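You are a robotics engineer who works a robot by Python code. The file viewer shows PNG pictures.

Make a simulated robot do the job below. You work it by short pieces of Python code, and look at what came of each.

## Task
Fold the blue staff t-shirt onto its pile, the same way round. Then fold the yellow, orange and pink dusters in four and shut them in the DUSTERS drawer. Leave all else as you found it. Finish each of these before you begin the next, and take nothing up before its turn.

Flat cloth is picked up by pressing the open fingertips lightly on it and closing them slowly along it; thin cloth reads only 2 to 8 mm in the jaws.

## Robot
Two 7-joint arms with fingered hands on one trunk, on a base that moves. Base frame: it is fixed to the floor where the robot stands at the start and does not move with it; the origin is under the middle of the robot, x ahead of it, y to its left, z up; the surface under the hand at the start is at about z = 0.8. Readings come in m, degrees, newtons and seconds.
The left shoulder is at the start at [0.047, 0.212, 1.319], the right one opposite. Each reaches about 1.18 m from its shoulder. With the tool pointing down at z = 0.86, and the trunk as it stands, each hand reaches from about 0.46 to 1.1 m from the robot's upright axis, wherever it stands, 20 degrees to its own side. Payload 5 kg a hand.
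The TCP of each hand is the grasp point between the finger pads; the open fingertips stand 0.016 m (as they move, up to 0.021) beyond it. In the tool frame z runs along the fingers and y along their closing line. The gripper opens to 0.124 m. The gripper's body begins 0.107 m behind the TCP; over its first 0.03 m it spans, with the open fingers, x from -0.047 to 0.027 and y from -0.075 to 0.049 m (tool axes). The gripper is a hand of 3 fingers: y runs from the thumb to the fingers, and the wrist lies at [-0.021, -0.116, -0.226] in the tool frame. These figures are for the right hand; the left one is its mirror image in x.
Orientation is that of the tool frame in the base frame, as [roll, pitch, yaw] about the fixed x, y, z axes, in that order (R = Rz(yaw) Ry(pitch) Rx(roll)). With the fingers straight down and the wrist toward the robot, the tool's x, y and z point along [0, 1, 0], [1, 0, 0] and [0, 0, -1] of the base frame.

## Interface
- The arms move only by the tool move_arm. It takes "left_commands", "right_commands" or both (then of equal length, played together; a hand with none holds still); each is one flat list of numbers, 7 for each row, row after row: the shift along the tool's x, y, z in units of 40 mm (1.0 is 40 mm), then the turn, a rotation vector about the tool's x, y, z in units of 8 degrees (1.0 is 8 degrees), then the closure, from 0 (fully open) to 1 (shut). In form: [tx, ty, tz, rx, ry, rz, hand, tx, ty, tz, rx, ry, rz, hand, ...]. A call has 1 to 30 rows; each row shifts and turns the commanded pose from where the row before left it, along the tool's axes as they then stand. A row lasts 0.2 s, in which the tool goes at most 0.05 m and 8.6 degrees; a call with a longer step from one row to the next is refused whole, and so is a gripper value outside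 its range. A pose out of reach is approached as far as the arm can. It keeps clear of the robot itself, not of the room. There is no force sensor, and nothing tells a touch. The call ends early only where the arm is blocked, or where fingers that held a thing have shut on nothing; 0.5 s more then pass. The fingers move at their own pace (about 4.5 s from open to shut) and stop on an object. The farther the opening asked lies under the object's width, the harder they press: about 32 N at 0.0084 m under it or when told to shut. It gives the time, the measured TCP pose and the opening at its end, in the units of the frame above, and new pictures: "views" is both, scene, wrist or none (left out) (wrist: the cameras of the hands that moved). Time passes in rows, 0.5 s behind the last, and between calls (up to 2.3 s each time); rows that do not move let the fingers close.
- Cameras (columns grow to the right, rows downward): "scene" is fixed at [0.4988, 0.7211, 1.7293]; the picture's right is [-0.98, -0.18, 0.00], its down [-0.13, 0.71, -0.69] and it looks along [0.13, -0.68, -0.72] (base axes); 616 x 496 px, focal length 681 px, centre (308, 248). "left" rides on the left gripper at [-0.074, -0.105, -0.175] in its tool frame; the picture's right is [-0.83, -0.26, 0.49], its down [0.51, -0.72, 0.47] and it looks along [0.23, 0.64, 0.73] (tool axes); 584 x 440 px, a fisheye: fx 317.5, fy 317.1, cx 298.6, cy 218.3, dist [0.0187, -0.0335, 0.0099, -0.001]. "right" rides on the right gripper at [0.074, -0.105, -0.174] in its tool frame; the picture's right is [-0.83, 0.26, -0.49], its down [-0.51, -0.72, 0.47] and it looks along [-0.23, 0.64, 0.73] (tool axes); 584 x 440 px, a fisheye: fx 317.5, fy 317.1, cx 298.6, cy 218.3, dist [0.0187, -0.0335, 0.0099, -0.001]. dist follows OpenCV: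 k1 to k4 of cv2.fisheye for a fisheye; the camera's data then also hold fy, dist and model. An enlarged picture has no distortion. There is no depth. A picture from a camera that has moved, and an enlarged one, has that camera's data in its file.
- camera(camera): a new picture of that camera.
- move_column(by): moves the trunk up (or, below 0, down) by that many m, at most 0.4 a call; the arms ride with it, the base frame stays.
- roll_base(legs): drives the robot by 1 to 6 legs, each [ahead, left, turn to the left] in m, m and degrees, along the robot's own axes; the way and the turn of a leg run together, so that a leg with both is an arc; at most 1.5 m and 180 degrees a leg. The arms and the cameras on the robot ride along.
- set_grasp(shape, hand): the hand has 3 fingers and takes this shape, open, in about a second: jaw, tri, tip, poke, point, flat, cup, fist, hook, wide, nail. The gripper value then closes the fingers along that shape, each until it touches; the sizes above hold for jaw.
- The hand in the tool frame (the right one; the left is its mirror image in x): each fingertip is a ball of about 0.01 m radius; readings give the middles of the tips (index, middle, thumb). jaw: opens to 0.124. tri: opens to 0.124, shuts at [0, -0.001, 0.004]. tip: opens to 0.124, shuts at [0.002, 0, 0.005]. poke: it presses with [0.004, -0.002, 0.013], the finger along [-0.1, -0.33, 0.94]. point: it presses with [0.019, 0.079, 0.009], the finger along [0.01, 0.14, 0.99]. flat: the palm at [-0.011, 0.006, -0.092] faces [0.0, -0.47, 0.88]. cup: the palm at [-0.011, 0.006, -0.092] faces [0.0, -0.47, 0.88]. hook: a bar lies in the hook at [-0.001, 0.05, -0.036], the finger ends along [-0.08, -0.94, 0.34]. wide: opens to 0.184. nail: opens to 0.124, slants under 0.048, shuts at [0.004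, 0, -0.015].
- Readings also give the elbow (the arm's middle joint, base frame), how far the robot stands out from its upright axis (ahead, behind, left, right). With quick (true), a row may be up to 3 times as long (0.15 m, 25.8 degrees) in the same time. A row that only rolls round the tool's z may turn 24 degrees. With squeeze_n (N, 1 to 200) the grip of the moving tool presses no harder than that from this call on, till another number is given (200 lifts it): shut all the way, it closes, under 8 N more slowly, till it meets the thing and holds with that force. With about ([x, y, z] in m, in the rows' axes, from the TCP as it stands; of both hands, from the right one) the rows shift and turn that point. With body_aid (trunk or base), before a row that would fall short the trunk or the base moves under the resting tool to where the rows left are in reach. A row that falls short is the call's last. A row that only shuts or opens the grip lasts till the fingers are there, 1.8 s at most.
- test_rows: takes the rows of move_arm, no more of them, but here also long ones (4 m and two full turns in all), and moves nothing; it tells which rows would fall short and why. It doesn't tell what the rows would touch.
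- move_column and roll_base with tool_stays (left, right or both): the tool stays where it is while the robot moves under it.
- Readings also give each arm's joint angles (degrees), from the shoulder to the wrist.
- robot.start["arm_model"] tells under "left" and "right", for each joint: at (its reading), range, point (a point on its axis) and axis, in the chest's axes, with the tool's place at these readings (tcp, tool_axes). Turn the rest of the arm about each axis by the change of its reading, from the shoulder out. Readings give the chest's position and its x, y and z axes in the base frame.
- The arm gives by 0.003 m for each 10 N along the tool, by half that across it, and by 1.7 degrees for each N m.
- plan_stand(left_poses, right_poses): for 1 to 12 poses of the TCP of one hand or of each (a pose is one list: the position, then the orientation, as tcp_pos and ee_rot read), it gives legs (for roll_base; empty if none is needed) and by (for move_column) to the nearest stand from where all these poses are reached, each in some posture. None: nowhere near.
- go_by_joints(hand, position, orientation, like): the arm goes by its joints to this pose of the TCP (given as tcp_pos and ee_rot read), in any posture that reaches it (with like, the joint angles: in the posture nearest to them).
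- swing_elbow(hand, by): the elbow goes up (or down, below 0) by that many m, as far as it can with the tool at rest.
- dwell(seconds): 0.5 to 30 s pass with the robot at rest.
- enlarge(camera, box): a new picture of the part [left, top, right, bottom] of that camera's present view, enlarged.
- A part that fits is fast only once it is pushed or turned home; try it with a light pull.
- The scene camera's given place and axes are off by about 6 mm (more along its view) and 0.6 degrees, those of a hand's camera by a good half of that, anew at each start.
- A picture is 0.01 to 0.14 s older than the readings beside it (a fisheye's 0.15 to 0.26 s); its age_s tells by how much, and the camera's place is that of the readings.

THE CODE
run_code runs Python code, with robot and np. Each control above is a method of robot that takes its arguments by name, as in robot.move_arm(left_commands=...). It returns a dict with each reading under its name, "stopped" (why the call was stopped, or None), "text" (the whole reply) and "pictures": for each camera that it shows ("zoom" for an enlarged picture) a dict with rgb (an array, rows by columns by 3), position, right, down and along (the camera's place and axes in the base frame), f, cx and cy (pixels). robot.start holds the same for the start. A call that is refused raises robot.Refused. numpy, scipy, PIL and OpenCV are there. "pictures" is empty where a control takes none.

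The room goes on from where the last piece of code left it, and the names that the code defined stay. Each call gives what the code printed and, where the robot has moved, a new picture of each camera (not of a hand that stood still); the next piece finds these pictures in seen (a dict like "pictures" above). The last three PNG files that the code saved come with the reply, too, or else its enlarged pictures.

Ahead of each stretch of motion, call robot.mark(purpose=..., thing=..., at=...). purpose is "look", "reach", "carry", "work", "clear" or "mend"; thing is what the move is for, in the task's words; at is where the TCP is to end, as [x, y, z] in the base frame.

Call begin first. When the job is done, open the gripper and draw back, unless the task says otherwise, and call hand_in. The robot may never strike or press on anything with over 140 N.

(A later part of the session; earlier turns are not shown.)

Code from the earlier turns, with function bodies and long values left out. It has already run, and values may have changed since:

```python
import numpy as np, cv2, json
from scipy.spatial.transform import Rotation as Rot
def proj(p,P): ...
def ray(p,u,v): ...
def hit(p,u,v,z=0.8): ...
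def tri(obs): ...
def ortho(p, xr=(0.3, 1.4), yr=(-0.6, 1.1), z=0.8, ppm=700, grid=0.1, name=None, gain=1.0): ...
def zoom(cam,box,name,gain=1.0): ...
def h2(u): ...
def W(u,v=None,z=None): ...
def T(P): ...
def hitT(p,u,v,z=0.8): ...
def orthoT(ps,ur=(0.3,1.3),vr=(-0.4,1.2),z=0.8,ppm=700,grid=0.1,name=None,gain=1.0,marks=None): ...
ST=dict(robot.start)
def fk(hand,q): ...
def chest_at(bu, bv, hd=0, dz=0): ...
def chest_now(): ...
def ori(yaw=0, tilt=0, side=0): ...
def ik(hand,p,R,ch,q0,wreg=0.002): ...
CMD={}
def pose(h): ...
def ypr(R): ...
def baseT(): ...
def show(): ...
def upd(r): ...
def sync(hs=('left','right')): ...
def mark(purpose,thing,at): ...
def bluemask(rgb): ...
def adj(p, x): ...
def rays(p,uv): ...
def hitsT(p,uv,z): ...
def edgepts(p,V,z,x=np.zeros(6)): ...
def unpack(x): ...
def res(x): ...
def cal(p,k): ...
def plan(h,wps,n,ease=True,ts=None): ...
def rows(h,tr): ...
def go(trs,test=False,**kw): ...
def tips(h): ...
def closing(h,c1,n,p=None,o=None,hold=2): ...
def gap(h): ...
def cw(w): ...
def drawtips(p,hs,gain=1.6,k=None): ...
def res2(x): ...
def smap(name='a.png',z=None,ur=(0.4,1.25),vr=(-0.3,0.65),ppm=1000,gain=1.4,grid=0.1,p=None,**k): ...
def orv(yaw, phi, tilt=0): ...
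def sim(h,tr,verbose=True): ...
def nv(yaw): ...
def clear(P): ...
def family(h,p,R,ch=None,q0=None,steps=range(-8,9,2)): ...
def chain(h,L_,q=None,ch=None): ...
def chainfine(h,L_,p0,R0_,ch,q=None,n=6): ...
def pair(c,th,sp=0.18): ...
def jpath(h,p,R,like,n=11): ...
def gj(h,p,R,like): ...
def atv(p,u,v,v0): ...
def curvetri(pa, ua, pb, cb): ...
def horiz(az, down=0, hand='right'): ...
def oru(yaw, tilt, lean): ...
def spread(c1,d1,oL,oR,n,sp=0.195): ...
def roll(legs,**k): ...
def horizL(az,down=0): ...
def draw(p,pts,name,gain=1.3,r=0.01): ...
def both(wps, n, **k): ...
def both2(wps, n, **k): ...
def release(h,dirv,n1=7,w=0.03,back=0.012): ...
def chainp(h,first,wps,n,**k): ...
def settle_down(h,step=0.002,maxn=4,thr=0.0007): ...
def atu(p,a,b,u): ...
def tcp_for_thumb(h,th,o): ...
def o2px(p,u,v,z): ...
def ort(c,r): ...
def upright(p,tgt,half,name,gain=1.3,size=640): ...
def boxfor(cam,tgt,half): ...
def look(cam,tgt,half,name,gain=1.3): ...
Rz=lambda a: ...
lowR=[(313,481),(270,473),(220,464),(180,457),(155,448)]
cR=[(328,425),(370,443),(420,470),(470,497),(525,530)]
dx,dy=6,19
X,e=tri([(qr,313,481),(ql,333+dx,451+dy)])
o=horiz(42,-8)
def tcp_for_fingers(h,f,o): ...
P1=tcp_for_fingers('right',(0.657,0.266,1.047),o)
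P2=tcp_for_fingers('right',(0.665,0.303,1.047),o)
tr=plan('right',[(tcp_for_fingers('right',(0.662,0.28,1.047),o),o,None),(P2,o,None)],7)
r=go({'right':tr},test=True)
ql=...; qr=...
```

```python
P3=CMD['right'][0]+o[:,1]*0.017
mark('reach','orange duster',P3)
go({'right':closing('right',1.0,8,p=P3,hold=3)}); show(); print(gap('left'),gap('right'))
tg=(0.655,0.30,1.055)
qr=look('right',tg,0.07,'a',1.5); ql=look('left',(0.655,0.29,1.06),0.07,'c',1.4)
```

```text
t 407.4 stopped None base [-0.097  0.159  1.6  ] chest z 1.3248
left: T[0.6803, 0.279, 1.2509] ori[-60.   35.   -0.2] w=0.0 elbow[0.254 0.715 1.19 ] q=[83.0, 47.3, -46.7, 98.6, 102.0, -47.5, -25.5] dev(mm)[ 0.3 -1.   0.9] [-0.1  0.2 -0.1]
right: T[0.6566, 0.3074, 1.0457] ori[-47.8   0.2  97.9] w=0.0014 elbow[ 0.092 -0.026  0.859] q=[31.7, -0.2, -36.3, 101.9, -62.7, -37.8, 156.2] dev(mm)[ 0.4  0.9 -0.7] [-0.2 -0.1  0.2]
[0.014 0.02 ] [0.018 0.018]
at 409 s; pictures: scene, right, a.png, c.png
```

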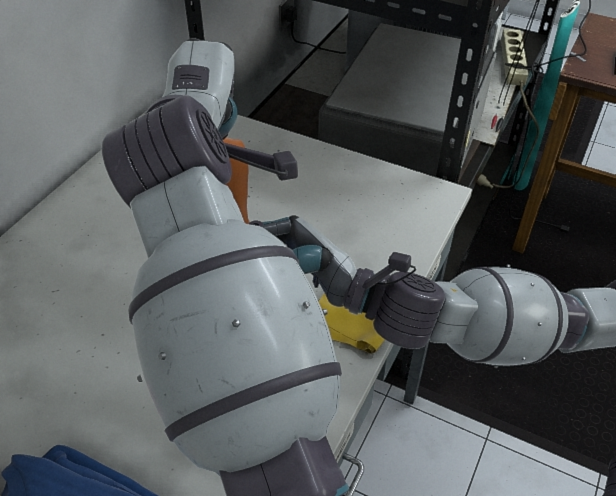

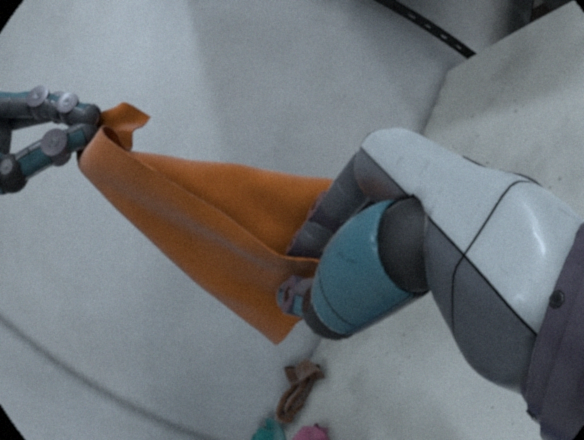

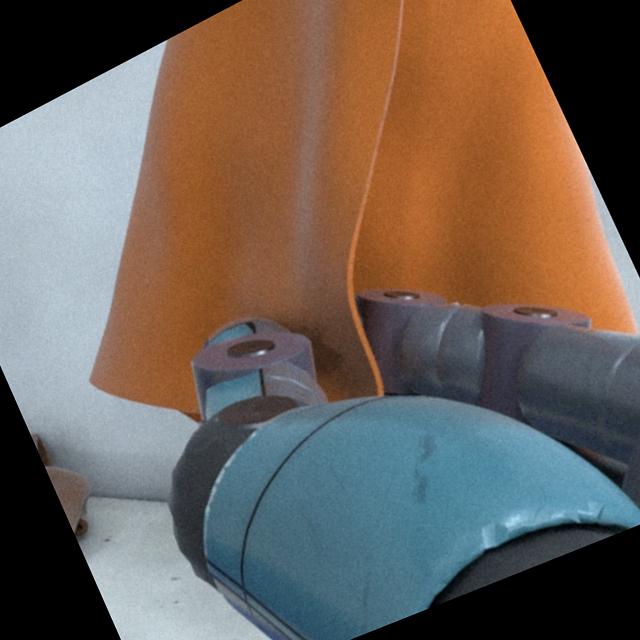

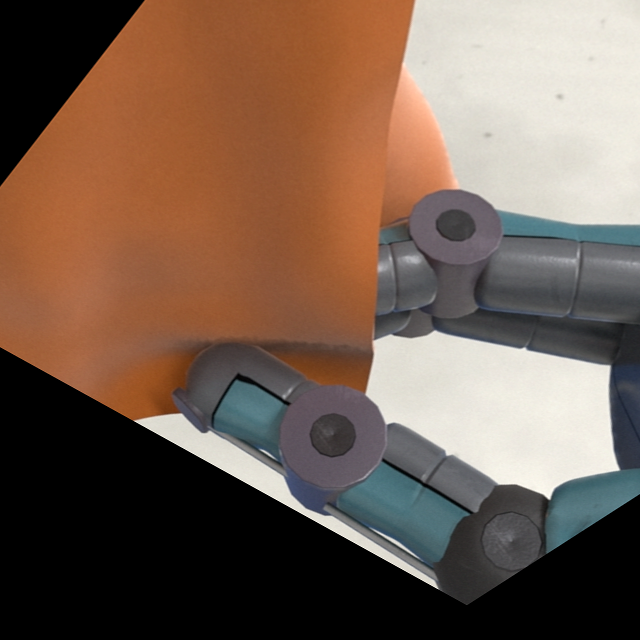

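```python
oY=Rot.from_euler('y',-42,degrees=True).as_matrix()@Rz(-70)@ori(8,10)
from scipy.spatial.transform import Slerp
def mix(a,b,t): return Slerp([0,1],Rot.from_matrix([a,b]))(t).as_matrix()
oR0=CMD['right'][1]; oL0=CMD['left'][1]; oL1=horizL(-50,10)
ts=[0.3,0.65,1]
tl=plan('left',[((0.69,0.40,1.20),mix(oL0,oL1,0.3),None),((0.69,0.425,1.08),mix(oL0,oL1,0.7),None),((0.675,0.36,1.03),oL1,None)],24,ts=ts)
tr=plan('right',[((0.67,0.275,1.06),mix(oR0,oY,0.2),None),((0.69,0.245,1.11),mix(oR0,oY,0.6),None),((0.70,0.23,1.165),oY,None)],24,ts=ts)
print([round(float(np.linalg.norm(a[0]-b[0])),3) for a,b in zip(tl,tr)])
r=go({'left':tl,'right':tr},test=True)
print([np.round(clear(P)[0],2) for P in sim('right',tr,verbose=False)[::3]])
```

```text
[0.203, 0.199, 0.196, 0.194, 0.193, 0.192, 0.191, 0.189, 0.184, 0.177, 0.172, 0.169, 0.172, 0.177, 0.183, 0.188, 0.191, 0.192, 0.192, 0.192, 0.192, 0.191, 0.19, 0.189]
left ik worst 0.0001 end q [ 72.  60. -79. 112. 152.  39.   4.] elbow [0.151 0.774 1.16 ] wrist [0.441 0.459 1.048] clear: table 0.248 side table 0.263 rack 0.765 max v 0.798
right ik worst 0.0002 end q [  58.  -14.  -36.   94.  -63. -102.   87.] elbow [0.264 0.097 0.98 ] wrist [0.497 0.355 1.254] clear: table 0.191 side table 0.389 rack 0.455 max v 0.355
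left max step 0.022 6.3
right max step 0.01 4.4
every row is in reach
left fingertips at the last pose, as now bent (base frame): [[0.756, 0.155, 1.039], [0.754, 0.16, 1.016], [0.744, 0.155, 1.032]]
right fingertips at the last pose, as now bent (base frame): [[0.744, 0.021, 1.169], [0.727, 0.021, 1.155], [0.737, 0.034, 1.159]]
[np.float64(0.47), np.float64(0.46), np.float64(0.46), np.float64(0.45), np.float64(0.45), np.float64(0.46), np.float64(0.46), np.float64(0.46)]
at 409 s; pictures: scene
```

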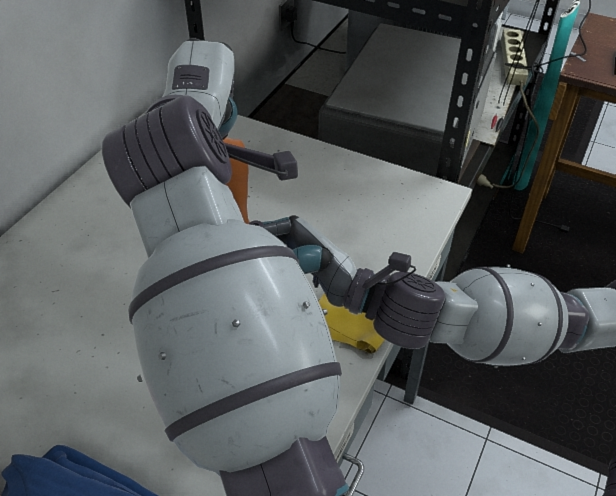

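```python
for name,oL1 in (('same',oL0),('ori-45,20',ori(-45,20)),('hL-45,45',horizL(-45,45)),('hL-30,30',horizL(-30,30)),('hL-60,40',horizL(-60,40))):
    tl=plan('left',[((0.69,0.40,1.20),mix(oL0,oL1,0.3),None),((0.69,0.425,1.08),mix(oL0,oL1,0.7),None),((0.675,0.36,1.03),oL1,None)],24,ts=ts)
    r=robot.test_rows(left_commands=rows('left',tl),right_commands=rows('right',tr)); print(name,r['text'][:170].replace('\n',' | ')); sim('left',tl)
for k,q,P in family('left',(0.64,0.30,0.99),horizL(-25,-5),q0=[20,-10,-5,105,-60,-25,140])[::4]: print(k,q.round(),P[3].round(2))
```

```text
same every row is in reach | left fingertips at the last pose, as now bent (base frame): [[0.742, 0.15, 1.03], [0.765, 0.156, 1.031], [0.747, 0.162, 1.026]] | right fingertips at 
left ik worst 0.0002 end q [ 61.  50. -42.  93. 113. -43. -54.] elbow [0.173 0.729 1.097] wrist [0.581 0.565 1.148] clear: table 0.329 side table 0.297 rack 0.802 max v 0.748
ori-45,20 every row is in reach | left fingertips at the last pose, as now bent (base frame): [[0.744, 0.149, 1.028], [0.765, 0.161, 1.029], [0.746, 0.163, 1.027]] | right fingertips a
left ik worst 0.0002 end q [ 73.  54. -55. 101.  80. -41. -11.] elbow [0.191 0.749 1.155] wrist [0.559 0.507 1.202] clear: table 0.384 side table 0.355 rack 0.801 max v 0.763
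hL-45,45 every row is in reach | left fingertips at the last pose, as now bent (base frame): [[0.758, 0.153, 1.034], [0.749, 0.168, 1.018], [0.744, 0.154, 1.03]] | right fingertips at
left ik worst 0.0001 end q [ 53.  43. -37. 117.  17. -73. 106.] elbow [0.162 0.686 1.029] wrist [0.47  0.402 1.174] clear: table 0.326 side table 0.229 rack 0.707 max v 0.79
hL-30,30 every row is in reach | left fingertips at the last pose, as now bent (base frame): [[0.758, 0.156, 1.037], [0.75, 0.165, 1.016], [0.746, 0.153, 1.031]] | right fingertips at
left ik worst 0.0001 end q [ 34.  17. -15. 119. -10. -69. 100.] elbow [0.095 0.503 0.883] wrist [0.439 0.363 1.124] clear: table 0.267 side table 0.102 rack 0.669 max v 0.791
hL-60,40 every row is in reach | left fingertips at the last pose, as now bent (base frame): [[0.756, 0.151, 1.035], [0.752, 0.167, 1.017], [0.744, 0.155, 1.031]] | right fingertips a
left ik worst 0.0001 end q [ 54.  51. -40. 113.  32. -51.  98.] elbow [0.141 0.733 1.073] wrist [0.482 0.464 1.159] clear: table 0.338 side table 0.273 rack 0.769 max v 0.791
-10 [ 27.  23. -34. 111. -59. -50. 169.] [0.03 0.54 0.88]
-6 [ 21.  12. -22. 111. -61. -38. 159.] [-0.01  0.46  0.85]
-2 [ 17.   0. -12. 111. -58. -26. 146.] [-0.03  0.36  0.84]
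2 [ 16. -10.  -5. 111. -50. -18. 130.] [-0.04  0.29  0.85]
6 [ 16. -16.   0. 111. -36. -13. 112.] [-0.04  0.24  0.86]
10 [ 16. -20.   3. 111. -21. -11.  94.] [-0.04  0.21  0.87]
at 409 s; pictures: scene
```

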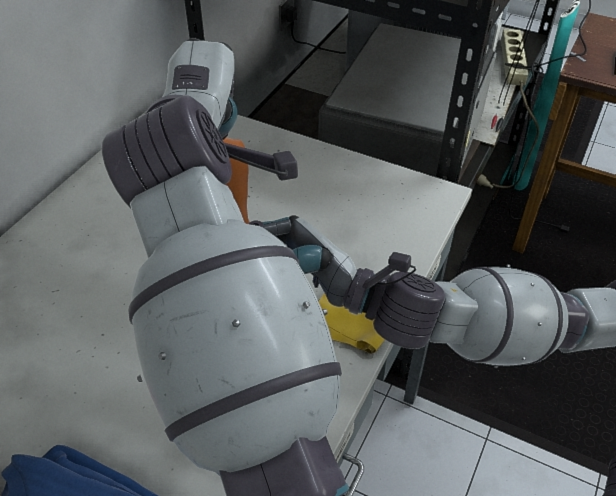

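```python
oL1=horizL(-36,30)
tl=plan('left',[((0.69,0.40,1.20),mix(oL0,oL1,0.3),None),((0.69,0.425,1.08),mix(oL0,oL1,0.7),None),((0.672,0.345,1.02),oL1,None)],24,ts=ts)
r=go({'left':tl,'right':tr},test=True)
if 'short' not in r['text']:
    mark('work','orange duster',tr[-1][0])
    go({'left':tl,'right':tr}); show(); print(gap('left'),gap('right'))
    tg=(0.68,0.28,1.04)
    qr=look('right',tg,0.14,'a',1.4); qs=look('scene',tg,0.16,'b',1.5); ql=look('left',tg,0.17,'c',1.4)
```

```text
left ik worst 0.0001 end q [ 34.  21. -18. 118.  -4. -66. 101.] elbow [0.091 0.54  0.894] wrist [0.437 0.372 1.114] clear: table 0.267 side table 0.102 rack 0.679 max v 0.792
right ik worst 0.0002 end q [  58.  -14.  -36.   94.  -63. -102.   87.] elbow [0.264 0.097 0.98 ] wrist [0.497 0.355 1.254] clear: table 0.191 side table 0.389 rack 0.455 max v 0.355
left max step 0.022 6.7
right max step 0.01 4.4
left hand would fall short: row 22, 23, 24 (row 22: the arm would meet the other arm; short by 0.01 m and 3.0 degrees; another posture of the arm reaches the last pose; with body_aid the robot looks for a place from which the rows are in reach)
left fingertips at the last pose, as now bent (base frame): [[0.751, 0.142, 1.026], [0.743, 0.152, 1.006], [0.738, 0.14, 1.021]]
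right fingertips at the last pose, as now bent (base frame): [[0.744, 0.021, 1.169], [0.727, 0.021, 1.155], [0.737, 0.034, 1.159]]
at 409 s; pictures: scene
```

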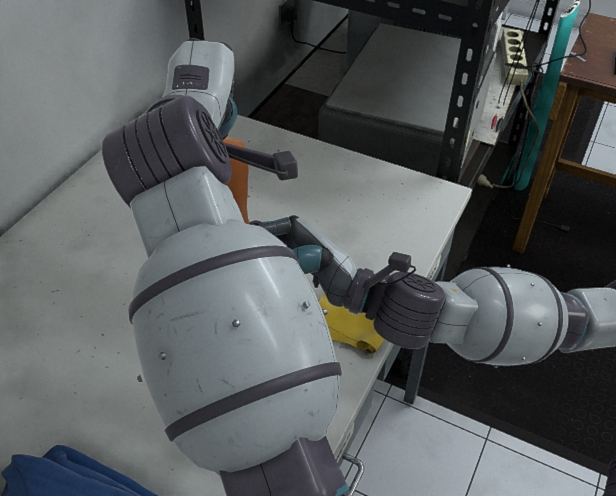

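```python
oL1=horizL(-38,18)
ts=[0.28,0.62,1]
tl=plan('left',[((0.69,0.40,1.20),mix(oL0,horizL(-36,35),0.35),None),((0.69,0.425,1.09),mix(oL0,horizL(-36,35),0.85),None),((0.672,0.35,1.035),oL1,None)],25,ts=ts)
tr=plan('right',[((0.67,0.275,1.06),mix(oR0,oY,0.2),None),((0.69,0.245,1.115),mix(oR0,oY,0.6),None),((0.70,0.23,1.185),oY,None)],25,ts=ts)
print(max(round(float(np.linalg.norm(a[0]-b[0])),3) for a,b in list(zip(tl,tr))[2:]))
r=go({'left':tl,'right':tr},test=True)
if 'short' not in r['text']:
    mark('work','orange duster',tr[-1][0])
    go({'left':tl,'right':tr}); show(); print(gap('left'),gap('right'))
    tg=(0.68,0.28,1.05)
    qr=look('right',tg,0.14,'a',1.4); qs=look('scene',tg,0.16,'b',1.5); ql=look('left',tg,0.17,'c',1.4)
```

```text
0.195
left ik worst 0.0002 end q [ 32.  27. -19. 118.  -6. -52. 115.] elbow [0.068 0.585 0.907] wrist [0.426 0.395 1.084] clear: table 0.261 side table 0.107 rack 0.702 max v 0.79
right ik worst 0.0001 end q [  59.  -15.  -35.   94.  -62. -103.   85.] elbow [0.273 0.1   0.99 ] wrist [0.497 0.355 1.274] clear: table 0.192 side table 0.389 rack 0.454 max v 0.355
left max step 0.02 8.3
right max step 0.011 4.4
every row is in reach
left fingertips at the last pose, as now bent (base frame): [[0.751, 0.147, 1.043], [0.747, 0.154, 1.021], [0.739, 0.145, 1.036]]
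right fingertips at the last pose, as now bent (base frame): [[0.744, 0.021, 1.189], [0.727, 0.021, 1.175], [0.737, 0.034, 1.179]]
t 414.3 stopped None base [-0.097  0.159  1.6  ] chest z 1.3248
left: T[0.6728, 0.3488, 1.0357] ori[ 52.2  -0.1 -71.9] w=0.0 elbow[0.069 0.58  0.905] q=[32.0, 26.9, -19.3, 117.9, -5.6, -52.0, 114.3] dev(mm)[ 0.8 -1.2  0.7] [-0.   0.2  0.2]
right: T[0.6993, 0.2311, 1.1839] ori[-75.   26.   40.8] w=0.0002 elbow[0.333 0.023 1.03 ] q=[68.7, -4.5, -47.8, 94.5, -46.5, -115.2, 94.2] dev(mm)[-0.7  1.1 -1.1] [-0.   0.2  0.2]
[0.015 0.019] [0.016 0.015]
at 415 s; pictures: scene, right, left, a.png, b.png, c.png
```

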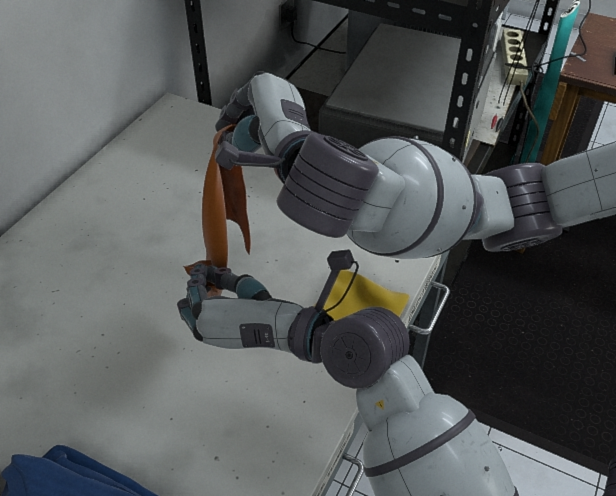

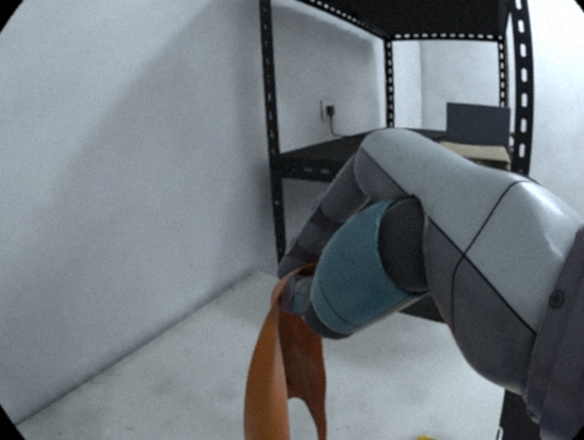

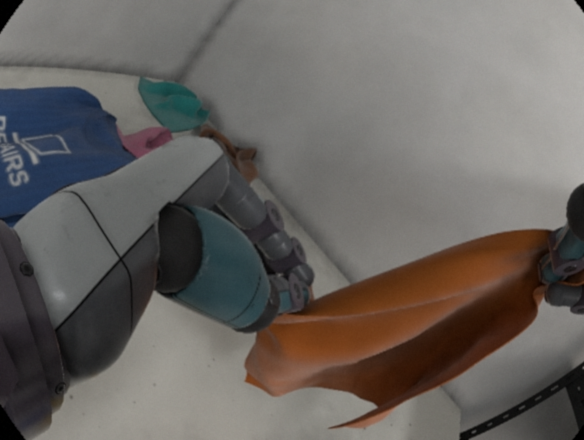

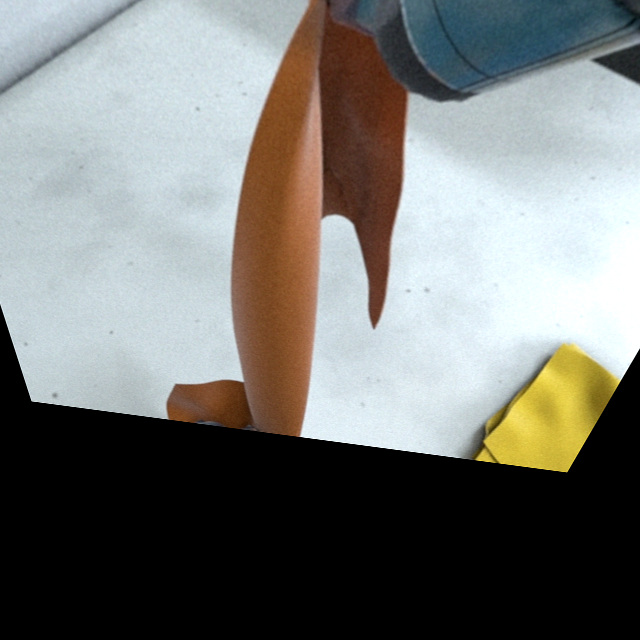

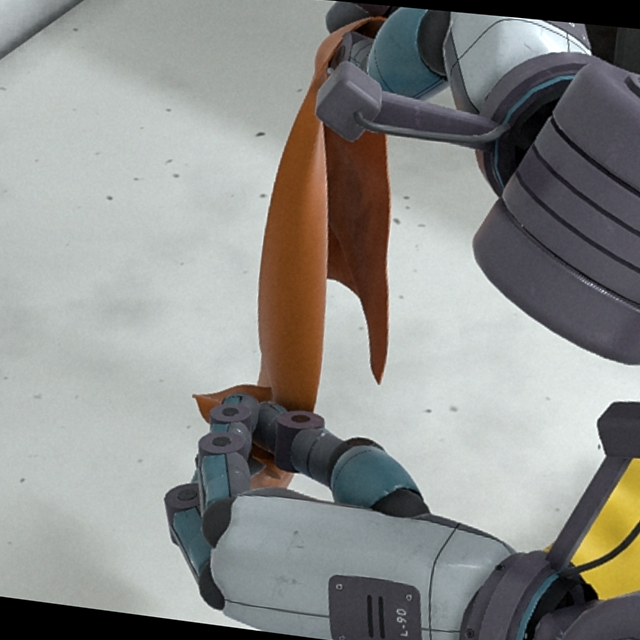

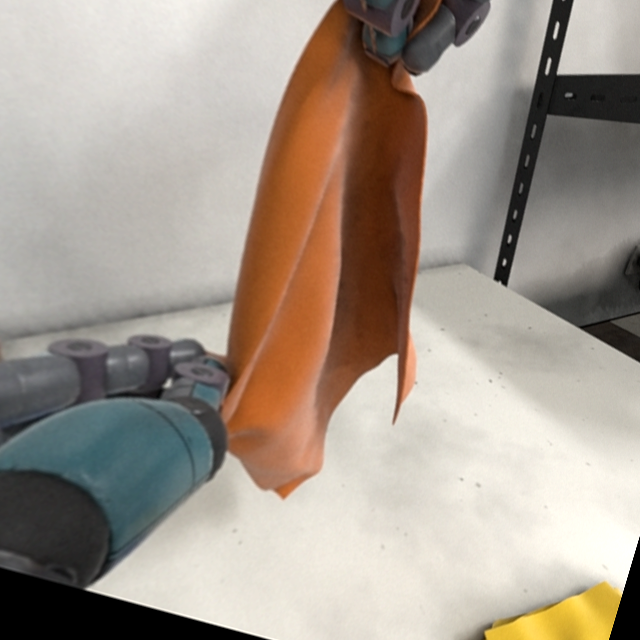

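```python
p=CMD['left'][0]
a=[(p,oL1,cw(0.03))]*2
a=[(p+np.array([-0.004,0.004,0])*(i+1)/5,oL1,cw(0.032)) for i in range(5)]
tl=chainp('left',a,[((0.635,0.385,1.035),horizL(-38,12),None),((0.60,0.385,1.02),horizL(-38,0),None)],10)
tl+= [tl[-1]]*6
r=go({'left':tl},test=True)
if 'short' not in r['text']:
    mark('clear','orange duster',tl[-1][0])
    go({'left':tl}); show(); print(gap('left'),gap('right'))
    tg=(0.68,0.26,1.04)
    qr=look('right',tg,0.12,'a',1.4); qs=look('scene',tg,0.13,'b',1.5); ql=look('left',tg,0.15,'c',1.4)
```

```text
left ik worst 0.0001 end q [ 15.  21.  -8. 120. -15. -26. 124.] elbow [-0.059  0.538  0.869] wrist [0.351 0.433 0.999] clear: table 0.218 side table 0.079 rack 0.703 max v 0.6
left max step 0.012 2.6
every row is in reach
left fingertips at the last pose, as now bent (base frame): [[0.691, 0.203, 1.03], [0.69, 0.203, 1.006], [0.68, 0.199, 1.022]]
t 419.7 stopped None base [-0.097  0.159  1.6  ] chest z 1.3242
left: T[0.6003, 0.3847, 1.0207] ori[ 51.9   0.1 -89.8] w=0.0311 elbow[-0.058  0.541  0.869] q=[14.8, 21.4, -7.9, 120.5, -15.2, -26.5, 124.2] dev(mm)[ 0.3 -0.3  0.7] [ 0.2  0.1 -0.1]
right: T[0.6996, 0.2309, 1.1838] ori[-75.2  26.   41.1] w=0.0002 elbow[0.333 0.023 1.03 ] q=[68.8, -4.4, -47.8, 94.6, -46.5, -115.2, 94.2] dev(mm)[-0.4  0.9 -1.2] [0.  0.  0.1]
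[0.055 0.057] [0.016 0.015]
at 422 s; pictures: scene, left, a.png, b.png, c.png
```

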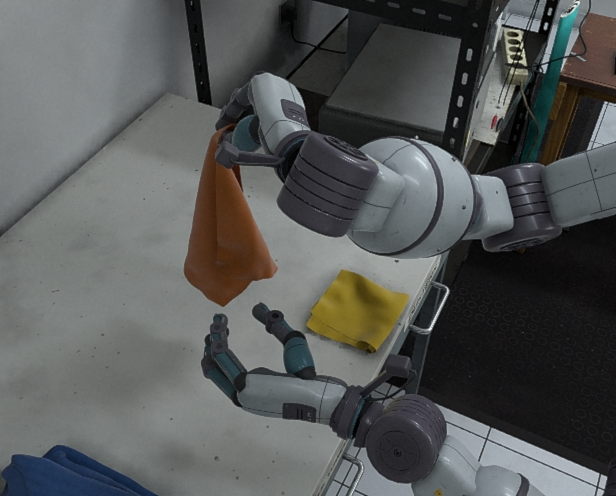

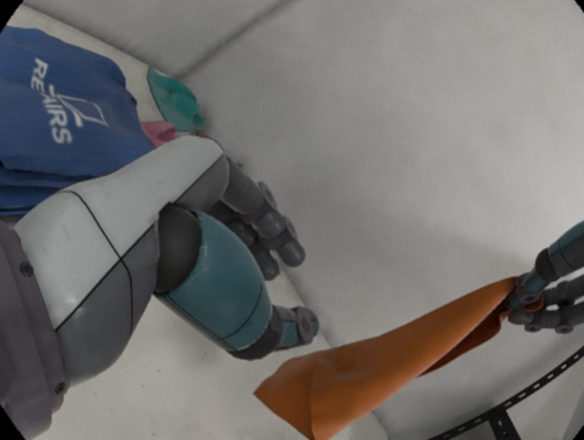

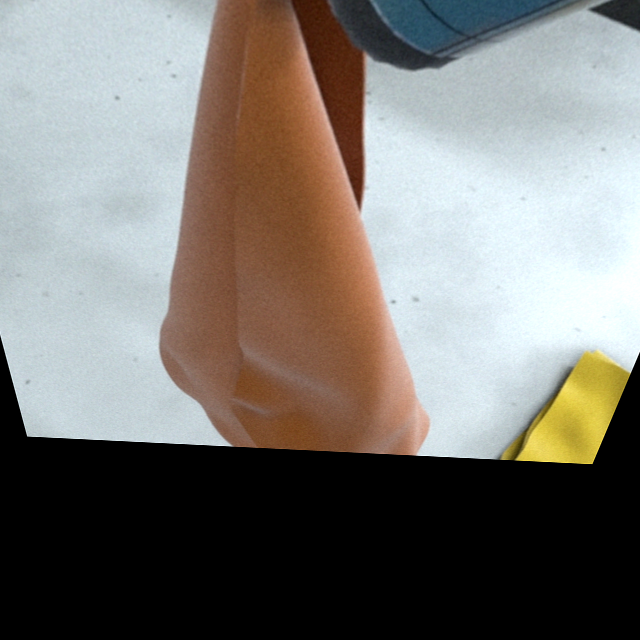

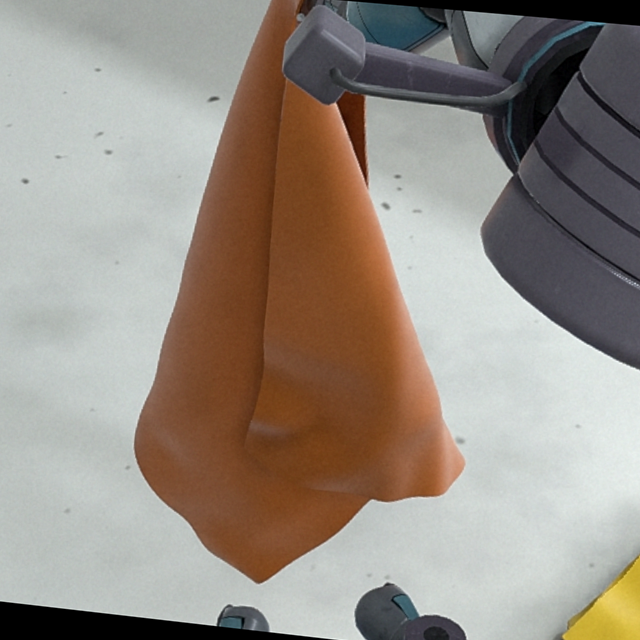

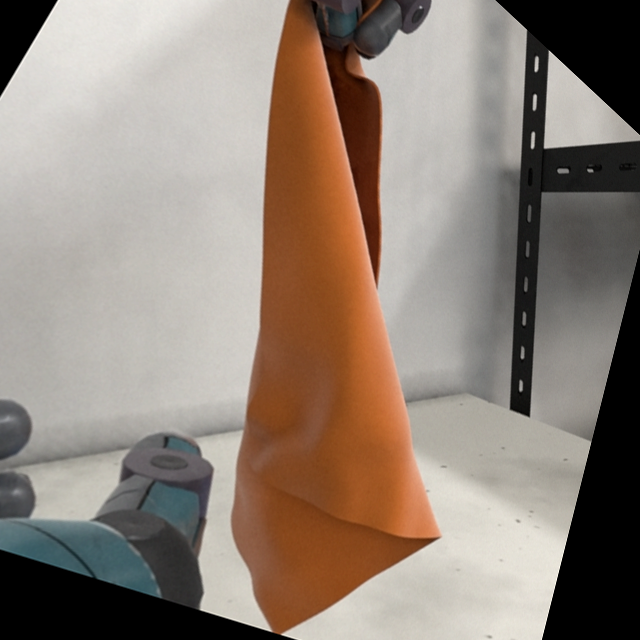

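```python
X,e=tri([(qs,465,462),(ql,440,538)]); print('lobe',T(X),np.round(e,4))
X,e=tri([(qs,262,582),(ql,280,634)]); print('bottom',T(X),np.round(e,4))
lowL=[(250,455),(268,485),(300,500),(340,520),(400,537),(440,538)]
for uv in ((247,445),(275,478),(310,490),(370,498),(420,497)): print('low',curvetri(qs,uv,ql,lowL))
for a,b in (((264,355),(240,350)),((250,430),(232,400))):
    X,e=tri([(qs,*a),(qr,*b)]); print('edge',T(X),np.round(e,4))
sideL=[(270,150),(262,280),(258,340),(248,400),(247,440),(255,470)]
for uv in ((275,150),(268,280),(264,355),(250,430)): print('side',curvetri(qs,uv,ql,sideL))
qs2=look('scene',(0.68,0.26,1.0),0.06,'b',2.0); ql2=look('left',(0.68,0.26,1.0),0.07,'c',1.5)
```

```text
lobe [0.634 0.218 0.942] [0.003 0.003]
bottom [0.705 0.271 0.865] [0.001 0.001]
low (array([0.723, 0.255, 0.933]), np.float64(0.0001))
low (array([0.678, 0.296, 0.978]), np.float64(0.0))
low (array([0.671, 0.28 , 0.96 ]), np.float64(0.0))
low (array([0.651, 0.264, 0.952]), np.float64(0.0))
low (array([0.636, 0.248, 0.949]), np.float64(0.0002))
edge [0.697 0.282 1.029] [0.004 0.004]
edge [0.702 0.287 0.987] [0.004 0.004]
side (array([0.701, 0.269, 1.121]), np.float64(0.0065))
side (array([0.687, 0.285, 1.078]), np.float64(0.0001))
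side (array([0.688, 0.287, 1.038]), np.float64(0.0001))
side (array([0.693, 0.292, 0.995]), np.float64(0.0))
at 424 s; pictures: b.png, c.png
```

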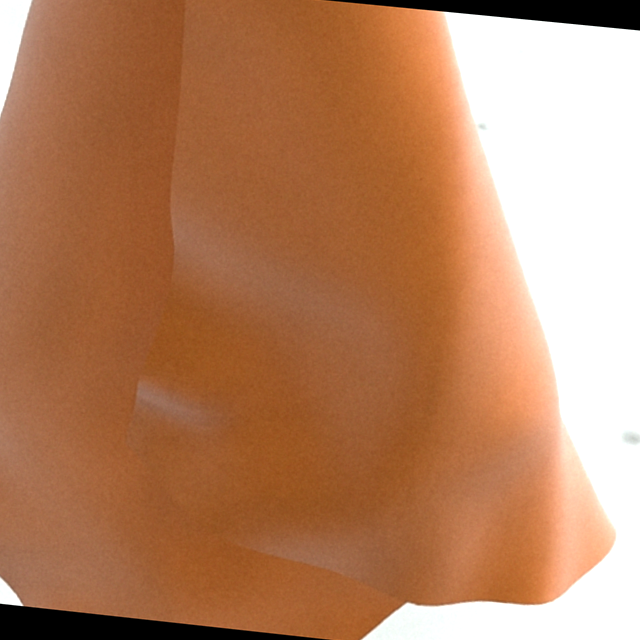

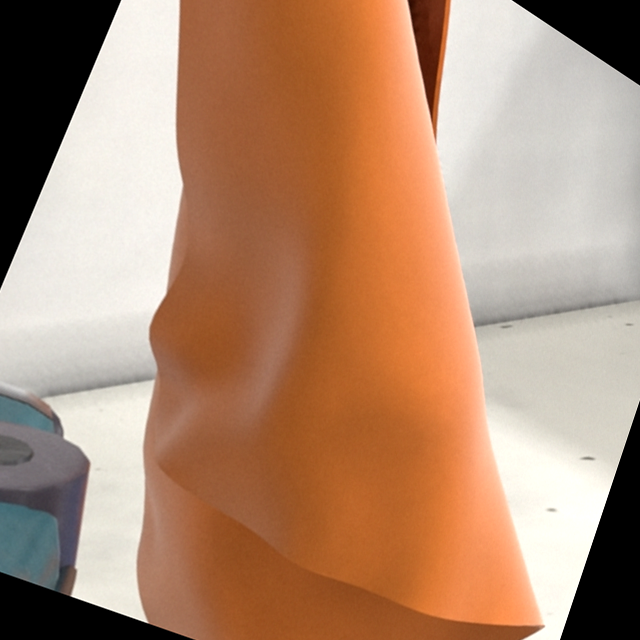

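```python
oR1=oru(-5,18,8)
tr=plan('right',[((0.69,0.17,1.185),oR1,None)],16); tr+=[tr[-1]]*6
tl=plan('left',[((0.61,0.36,1.005),horizL(-50,0),None)],16)
r=go({'left':tl,'right':tr},test=True); print([np.round(clear(P)[0],2) for P in sim('right',tr,verbose=False)[::3]])
if 'short' not in r['text']:
    mark('work','orange duster',tr[-1][0])
    go({'left':tl,'right':tr}); show(); print(gap('right'))
    tg=(0.68,0.20,1.04)
    qr=look('right',tg,0.14,'a',1.4); qs=look('scene',tg,0.14,'b',1.5); ql=look('left',tg,0.16,'c',1.4)
```

```text
left ik worst 0.0001 end q [ 19.  32. -14. 115.  -6. -18. 126.] elbow [-0.031  0.615  0.906] wrist [0.376 0.458 0.984] clear: table 0.194 side table 0.079 rack 0.751 max v 0.615
right ik worst 0.0 end q [  68.    9.  -31.  110.    4. -101.   43.] elbow [ 0.338 -0.099  1.029] wrist [0.509 0.14  1.361] clear: table 0.238 side table 0.516 rack 0.253 max v 0.347
left max step 0.002 1.0
right max step 0.005 5.1
every row is in reach
left fingertips at the last pose, as now bent (base frame): [[0.712, 0.183, 1.014], [0.712, 0.183, 0.99], [0.663, 0.163, 1.006]]
right fingertips at the last pose, as now bent (base frame): [[0.722, -0.024, 1.184], [0.707, -0.04, 1.18], [0.706, -0.024, 1.181]]
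[np.float64(0.38), np.float64(0.35), np.float64(0.32), np.float64(0.29), np.float64(0.27), np.float64(0.25), np.float64(0.25), np.float64(0.25)]
t 428.8 stopped None base [-0.097  0.159  1.6  ] chest z 1.3245
left: T[0.6109, 0.3595, 1.0062] ori[ 40.3  -0.  -90.1] w=0.0311 elbow[-0.031  0.61   0.903] q=[18.6, 31.0, -14.0, 115.4, -5.4, -17.8, 125.1] dev(mm)[ 0.9 -0.5  1.2] [-0.1 -0.   0.3]
right: T[0.6902, 0.1708, 1.1844] ori[-7.9 17.1  8.7] w=0.0 elbow[ 0.349 -0.137  1.054] q=[71.2, 14.2, -36.0, 110.3, 9.4, -100.3, 49.6] dev(mm)[ 0.2  0.8 -0.6] [ 0.3 -0.  -0.3]
[0.016 0.016]
at 430 s; pictures: scene, right, left, a.png, b.png, c.png
```

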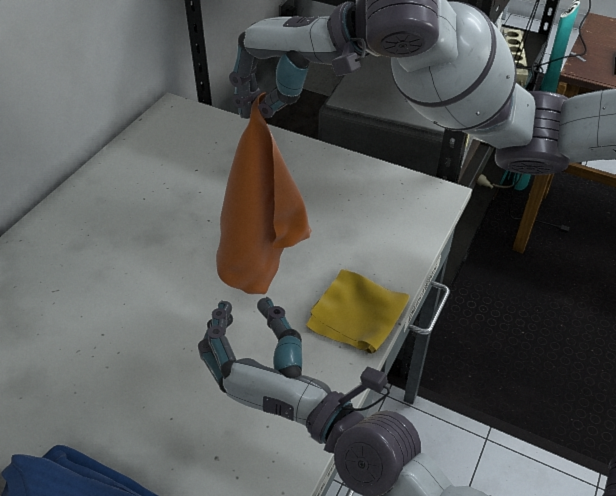

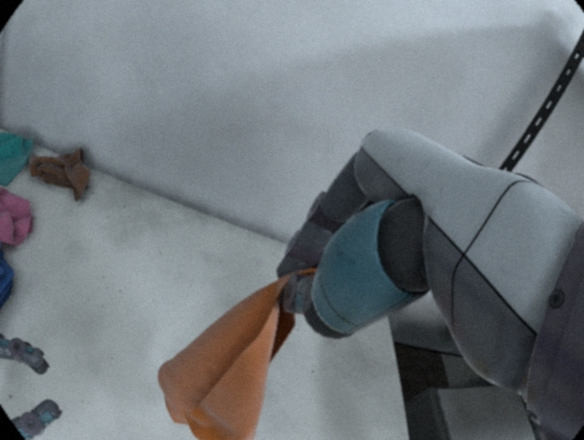

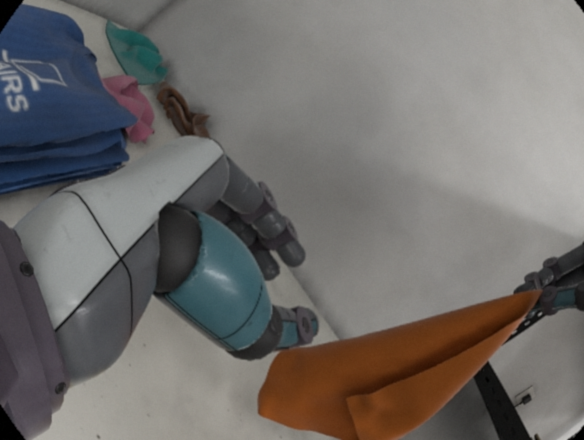

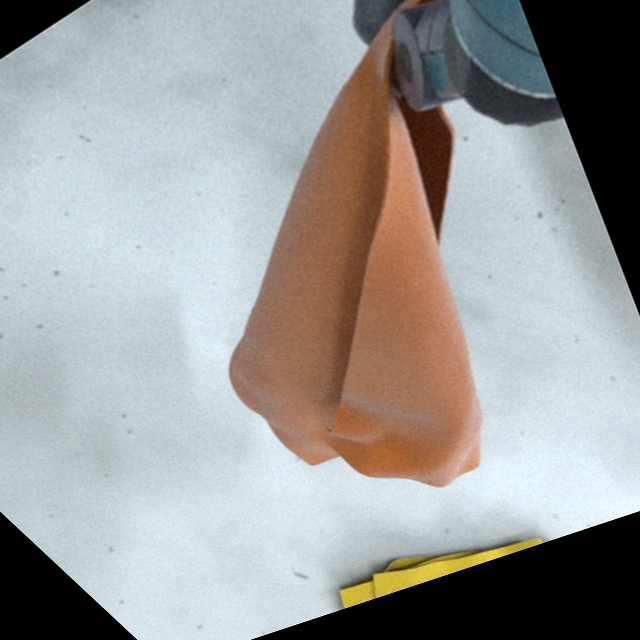

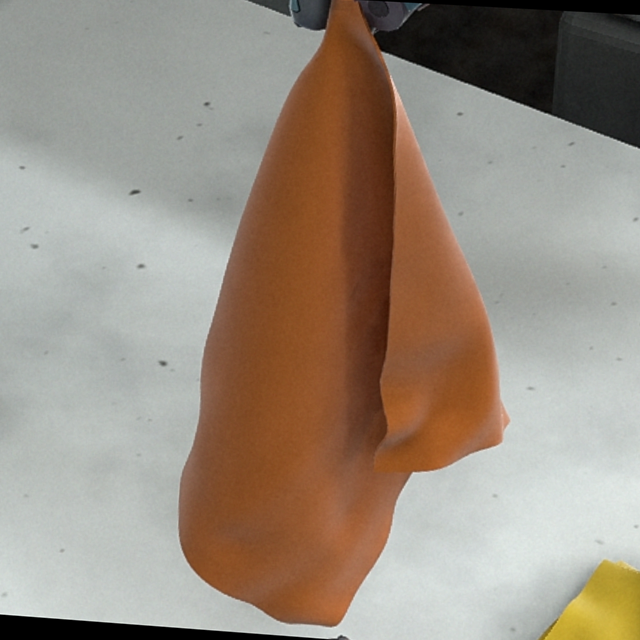

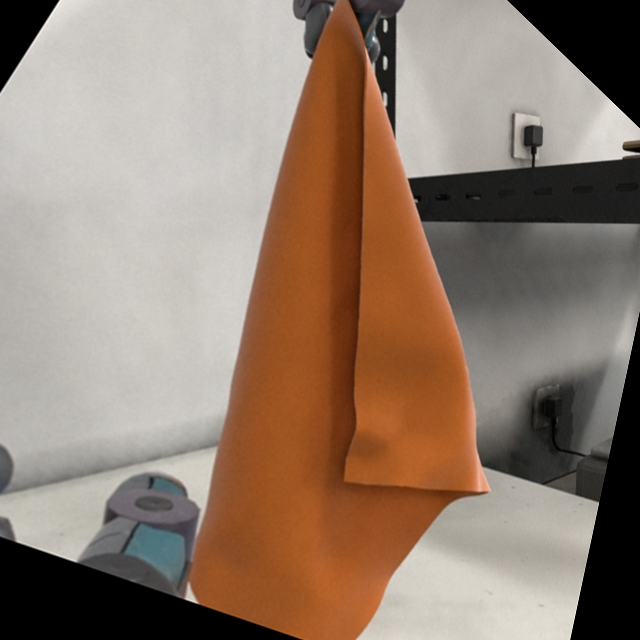

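```python
X,e=tri([(ql,345,483),(qs,374,467)]); print('A',T(X),np.round(e,4),proj(qr,X).round())
X,e=tri([(ql,345,483),(qr,329,440)]); print('A lr',T(X),np.round(e,4))
X,e=tri([(ql,490,491),(qs,508,422),(qr,479,466)]); print('lobe',T(X),np.round(e,4))
sideS=[(374,467),(378,450),(386,430),(381,385),(388,330),(392,250),(396,150)]
sideR=[(329,440),(330,430),(340,403),(347,360),(360,300),(372,240),(385,180)]
for uv in ((347,455),(355,430),(354,380),(358,300)): print('side',curvetri(ql,uv,qs,sideS),curvetri(ql,uv,qr,sideR))
lowS=[(374,467),(410,472),(440,468),(470,453),(502,441),(508,422)]
lowR=[(329,440),(345,460),(365,476),(405,478),(440,487),(460,475),(479,466)]
for uv in ((370,484),(400,487),(430,489),(460,491)): print('low',curvetri(ql,uv,qs,lowS),curvetri(ql,uv,qr,lowR))
bS=[(181,520),(190,570),(230,598),(260,606),(300,623),(338,625),(360,575),(388,535),(395,495),(410,472)]
bR=[(230,375),(240,402),(262,418),(285,445),(312,464),(340,456)]
bL=[(192,580),(215,610),(300,640),(360,639),(380,610),(388,575),(415,540),(445,508),(470,494)]
for uv in ((190,570),(230,598),(300,623),(338,625)): print('body',curvetri(qs,uv,qr,bR))
for uv in ((360,575),(388,535),(395,495)): print('body',curvetri(qs,uv,ql,bL))
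for t in tips('left'): print(t.round(3),proj(qs,W(t)).round())
```

```text
A [0.65  0.206 0.966] [0.003 0.003] [323. 436.]
A lr [0.65  0.206 0.964] [0.003 0.003]
lobe [0.62  0.132 0.951] [0.003 0.002 0.002]
side (array([0.641, 0.217, 0.984]), np.float64(0.0002)) (array([0.669, 0.191, 0.971]), np.float64(0.0))
side (array([0.641, 0.213, 0.995]), np.float64(0.0001)) (array([0.659, 0.195, 0.987]), np.float64(0.0))
side (array([0.635, 0.219, 1.019]), np.float64(0.0)) (array([0.663, 0.193, 1.011]), np.float64(0.0))
side (array([0.639, 0.213, 1.054]), np.float64(0.0)) (array([0.661, 0.192, 1.051]), np.float64(0.0))
low (array([0.644, 0.199, 0.965]), np.float64(0.0001)) (array([0.642, 0.201, 0.966]), np.float64(0.0))
low (array([0.631, 0.193, 0.965]), np.float64(0.0001)) (array([0.63 , 0.194, 0.966]), np.float64(0.0001))
low (array([0.623, 0.181, 0.964]), np.float64(0.0)) (array([0.623, 0.181, 0.964]), np.float64(0.0001))
low (array([0.619, 0.164, 0.96 ]), np.float64(0.0001)) (array([0.617, 0.166, 0.961]), np.float64(0.0001))
body (array([0.723, 0.247, 0.894]), np.float64(0.0001))
body (array([0.705, 0.241, 0.878]), np.float64(0.0001))
body (array([0.679, 0.22 , 0.855]), np.float64(0.0001))
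body (array([0.671, 0.197, 0.836]), np.float64(0.0))
body (array([0.662, 0.192, 0.875]), np.float64(0.0001))
body (array([0.655, 0.179, 0.896]), np.float64(0.0))
body (array([0.66 , 0.163, 0.906]), np.float64(0.0001))
[0.634 0.373 1.015] [182. 663.]
[0.635 0.373 0.99 ] [184. 702.]
[0.592 0.34  1.007] [320. 666.]
at 430 s; pictures: none, as the robot has not moved
```

```python
oA=horizL(-70,-6)
P1=tcp_for_fingers('left',(0.664,0.229,0.987),oA)
tl=plan('left',[(tcp_for_fingers('left',(0.664,0.28,0.992),oA),horizL(-64,-4),None),(P1,oA,None)],12)
r=go({'left':tl},test=True)
if 'short' not in r['text']:
    mark('reach','orange duster',P1)
    go({'left':tl}); show(); print(np.round(tips('left'),3))
    tg=(0.645,0.21,0.99)
    qr=look('right',tg,0.07,'a',1.4); qs=look('scene',tg,0.07,'b',1.6); ql=look('left',tg,0.07,'c',1.4)
```

```text
left ik worst 0.0002 end q [ 34.  33. -34. 102.   2.  -1. 127.] elbow [0.071 0.62  0.928] wrist [0.452 0.394 0.942] clear: table 0.142 side table 0.106 rack 0.7 max v 0.628
left max step 0.015 2.4
every row is in reach
left fingertips at the last pose, as now bent (base frame): [[0.701, 0.037, 0.996], [0.701, 0.034, 0.972], [0.648, 0.034, 0.988]]
t 432.3 stopped None base [-0.097  0.159  1.6  ] chest z 1.3245
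left: T[0.6378, 0.2239, 0.9875] ori[ 20.2  -0.1 -96.2] w=0.0311 elbow[0.071 0.616 0.926] q=[33.6, 32.7, -33.4, 102.5, 4.9, -1.1, 124.3] dev(mm)[ 0.7 -0.8  1. ] [-0.2  0.   0.2]
right: T[0.6901, 0.1706, 1.1842] ori[-7.5 17.2  8.7] w=0.0 elbow[ 0.349 -0.138  1.054] q=[71.1, 14.3, -35.9, 110.4, 9.6, -100.0, 49.4] dev(mm)[ 0.1  0.6 -0.8] [ 0.3 -0.1  0.1]
[[0.664 0.229 0.996]
 [0.665 0.227 0.972]
 [0.613 0.212 0.988]]
at 432 s; pictures: scene, left, a.png, b.png, c.png
```

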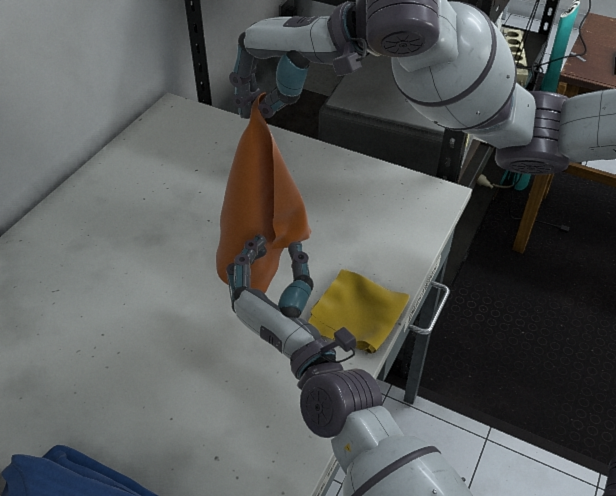

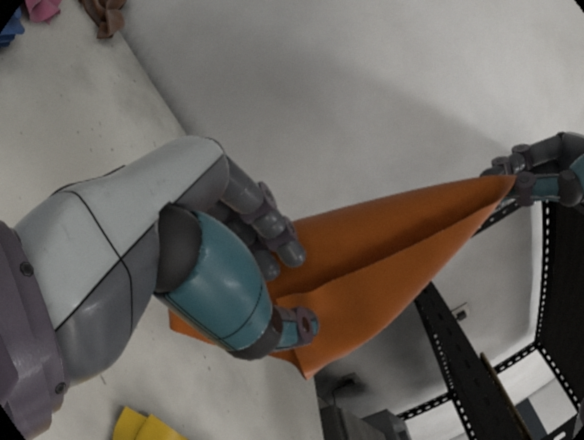

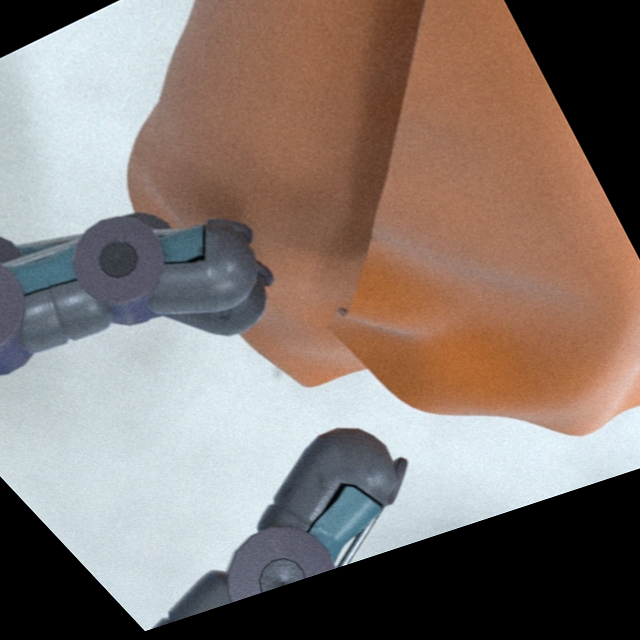

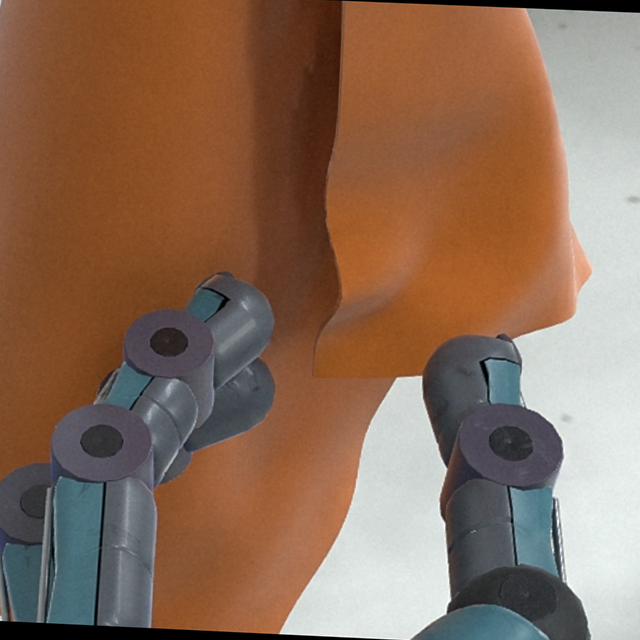

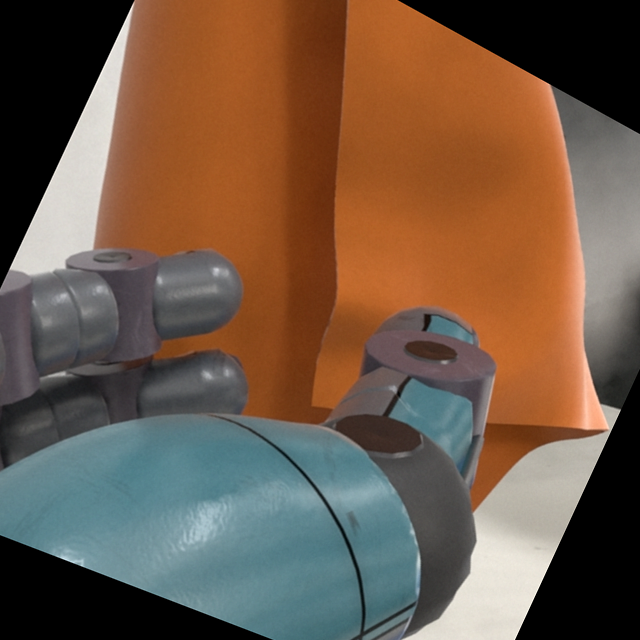

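```python
Xi,e=tri([(qs,233,315),(qr,220,272),(ql,200,290)]); print('index',T(Xi),np.round(e,4),tips('left')[0].round(3))
Xa,e=tri([(qs,313,377),(qr,330,325),(ql,312,407)]); print('A',T(Xa),np.round(e,4))
Xb,e=tri([(qs,341,298),(qr,345,310),(ql,331,320)]); print('edge kink',T(Xb),np.round(e,4))
Xc,e=tri([(qs,327,215),(qr,372,240),(ql,334,230)]); print('edge up',T(Xc),np.round(e,4))
off=tips('left')[0]-T(Xi); print(off)
```

```text
index [0.658 0.229 0.999] [0.003 0.    0.003] [0.664 0.229 0.996]
A [0.65  0.207 0.968] [0.001 0.001 0.001]
edge kink [0.646 0.204 0.99 ] [0.002 0.001 0.002]
edge up [0.653 0.197 1.007] [0.002 0.001 0.001]
[ 0.006  0.    -0.002]
at 432 s; pictures: none, as the robot has not moved
```

```python
oA=horizL(-74,-6)
P2=tcp_for_fingers('left',(0.649,0.191,0.987),oA)
tl=plan('left',[(tcp_for_fingers('left',(0.666,0.205,0.987),oA),oA,None),(P2,oA,None)],9)
r=go({'left':tl},test=True)
if 'short' not in r['text']:
    go({'left':tl}); show(); print(np.round(tips('left'),3))
    tg=(0.64,0.2,0.99)
    qr=look('right',tg,0.07,'a',1.4); qs=look('scene',tg,0.07,'b',1.6); ql=look('left',tg,0.07,'c',1.4)
```

```text
left ik worst 0.0002 end q [ 36.  33. -38. 103.   5.  -0. 125.] elbow [0.083 0.619 0.932] wrist [0.449 0.37  0.942] clear: table 0.142 side table 0.13 rack 0.676 max v 0.625
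left max step 0.006 1.1
every row is in reach
left fingertips at the last pose, as now bent (base frame): [[0.676, 0.005, 0.996], [0.676, 0.002, 0.972], [0.623, 0.006, 0.988]]
t 434.4 stopped None base [-0.097  0.159  1.6  ] chest z 1.3245
left: T[0.6229, 0.1882, 0.9873] ori[ 16.    0.2 -96. ] w=0.0311 elbow[0.084 0.619 0.932] q=[35.9, 33.2, -38.0, 102.8, 6.1, -0.3, 123.9] dev(mm)[ 1.  -0.4  0.8] [ 0.1 -0.2  0. ]
right: T[0.69, 0.1707, 1.1843] ori[-7.5 17.2  8.7] w=0.0 elbow[ 0.349 -0.138  1.054] q=[71.1, 14.3, -35.9, 110.4, 9.6, -100.0, 49.4] dev(mm)[-0.   0.7 -0.7] [ 0.3 -0.1  0.1]
[[0.65  0.191 0.996]
 [0.651 0.189 0.972]
 [0.597 0.178 0.988]]
at 436 s; pictures: scene, left, a.png, b.png, c.png
```

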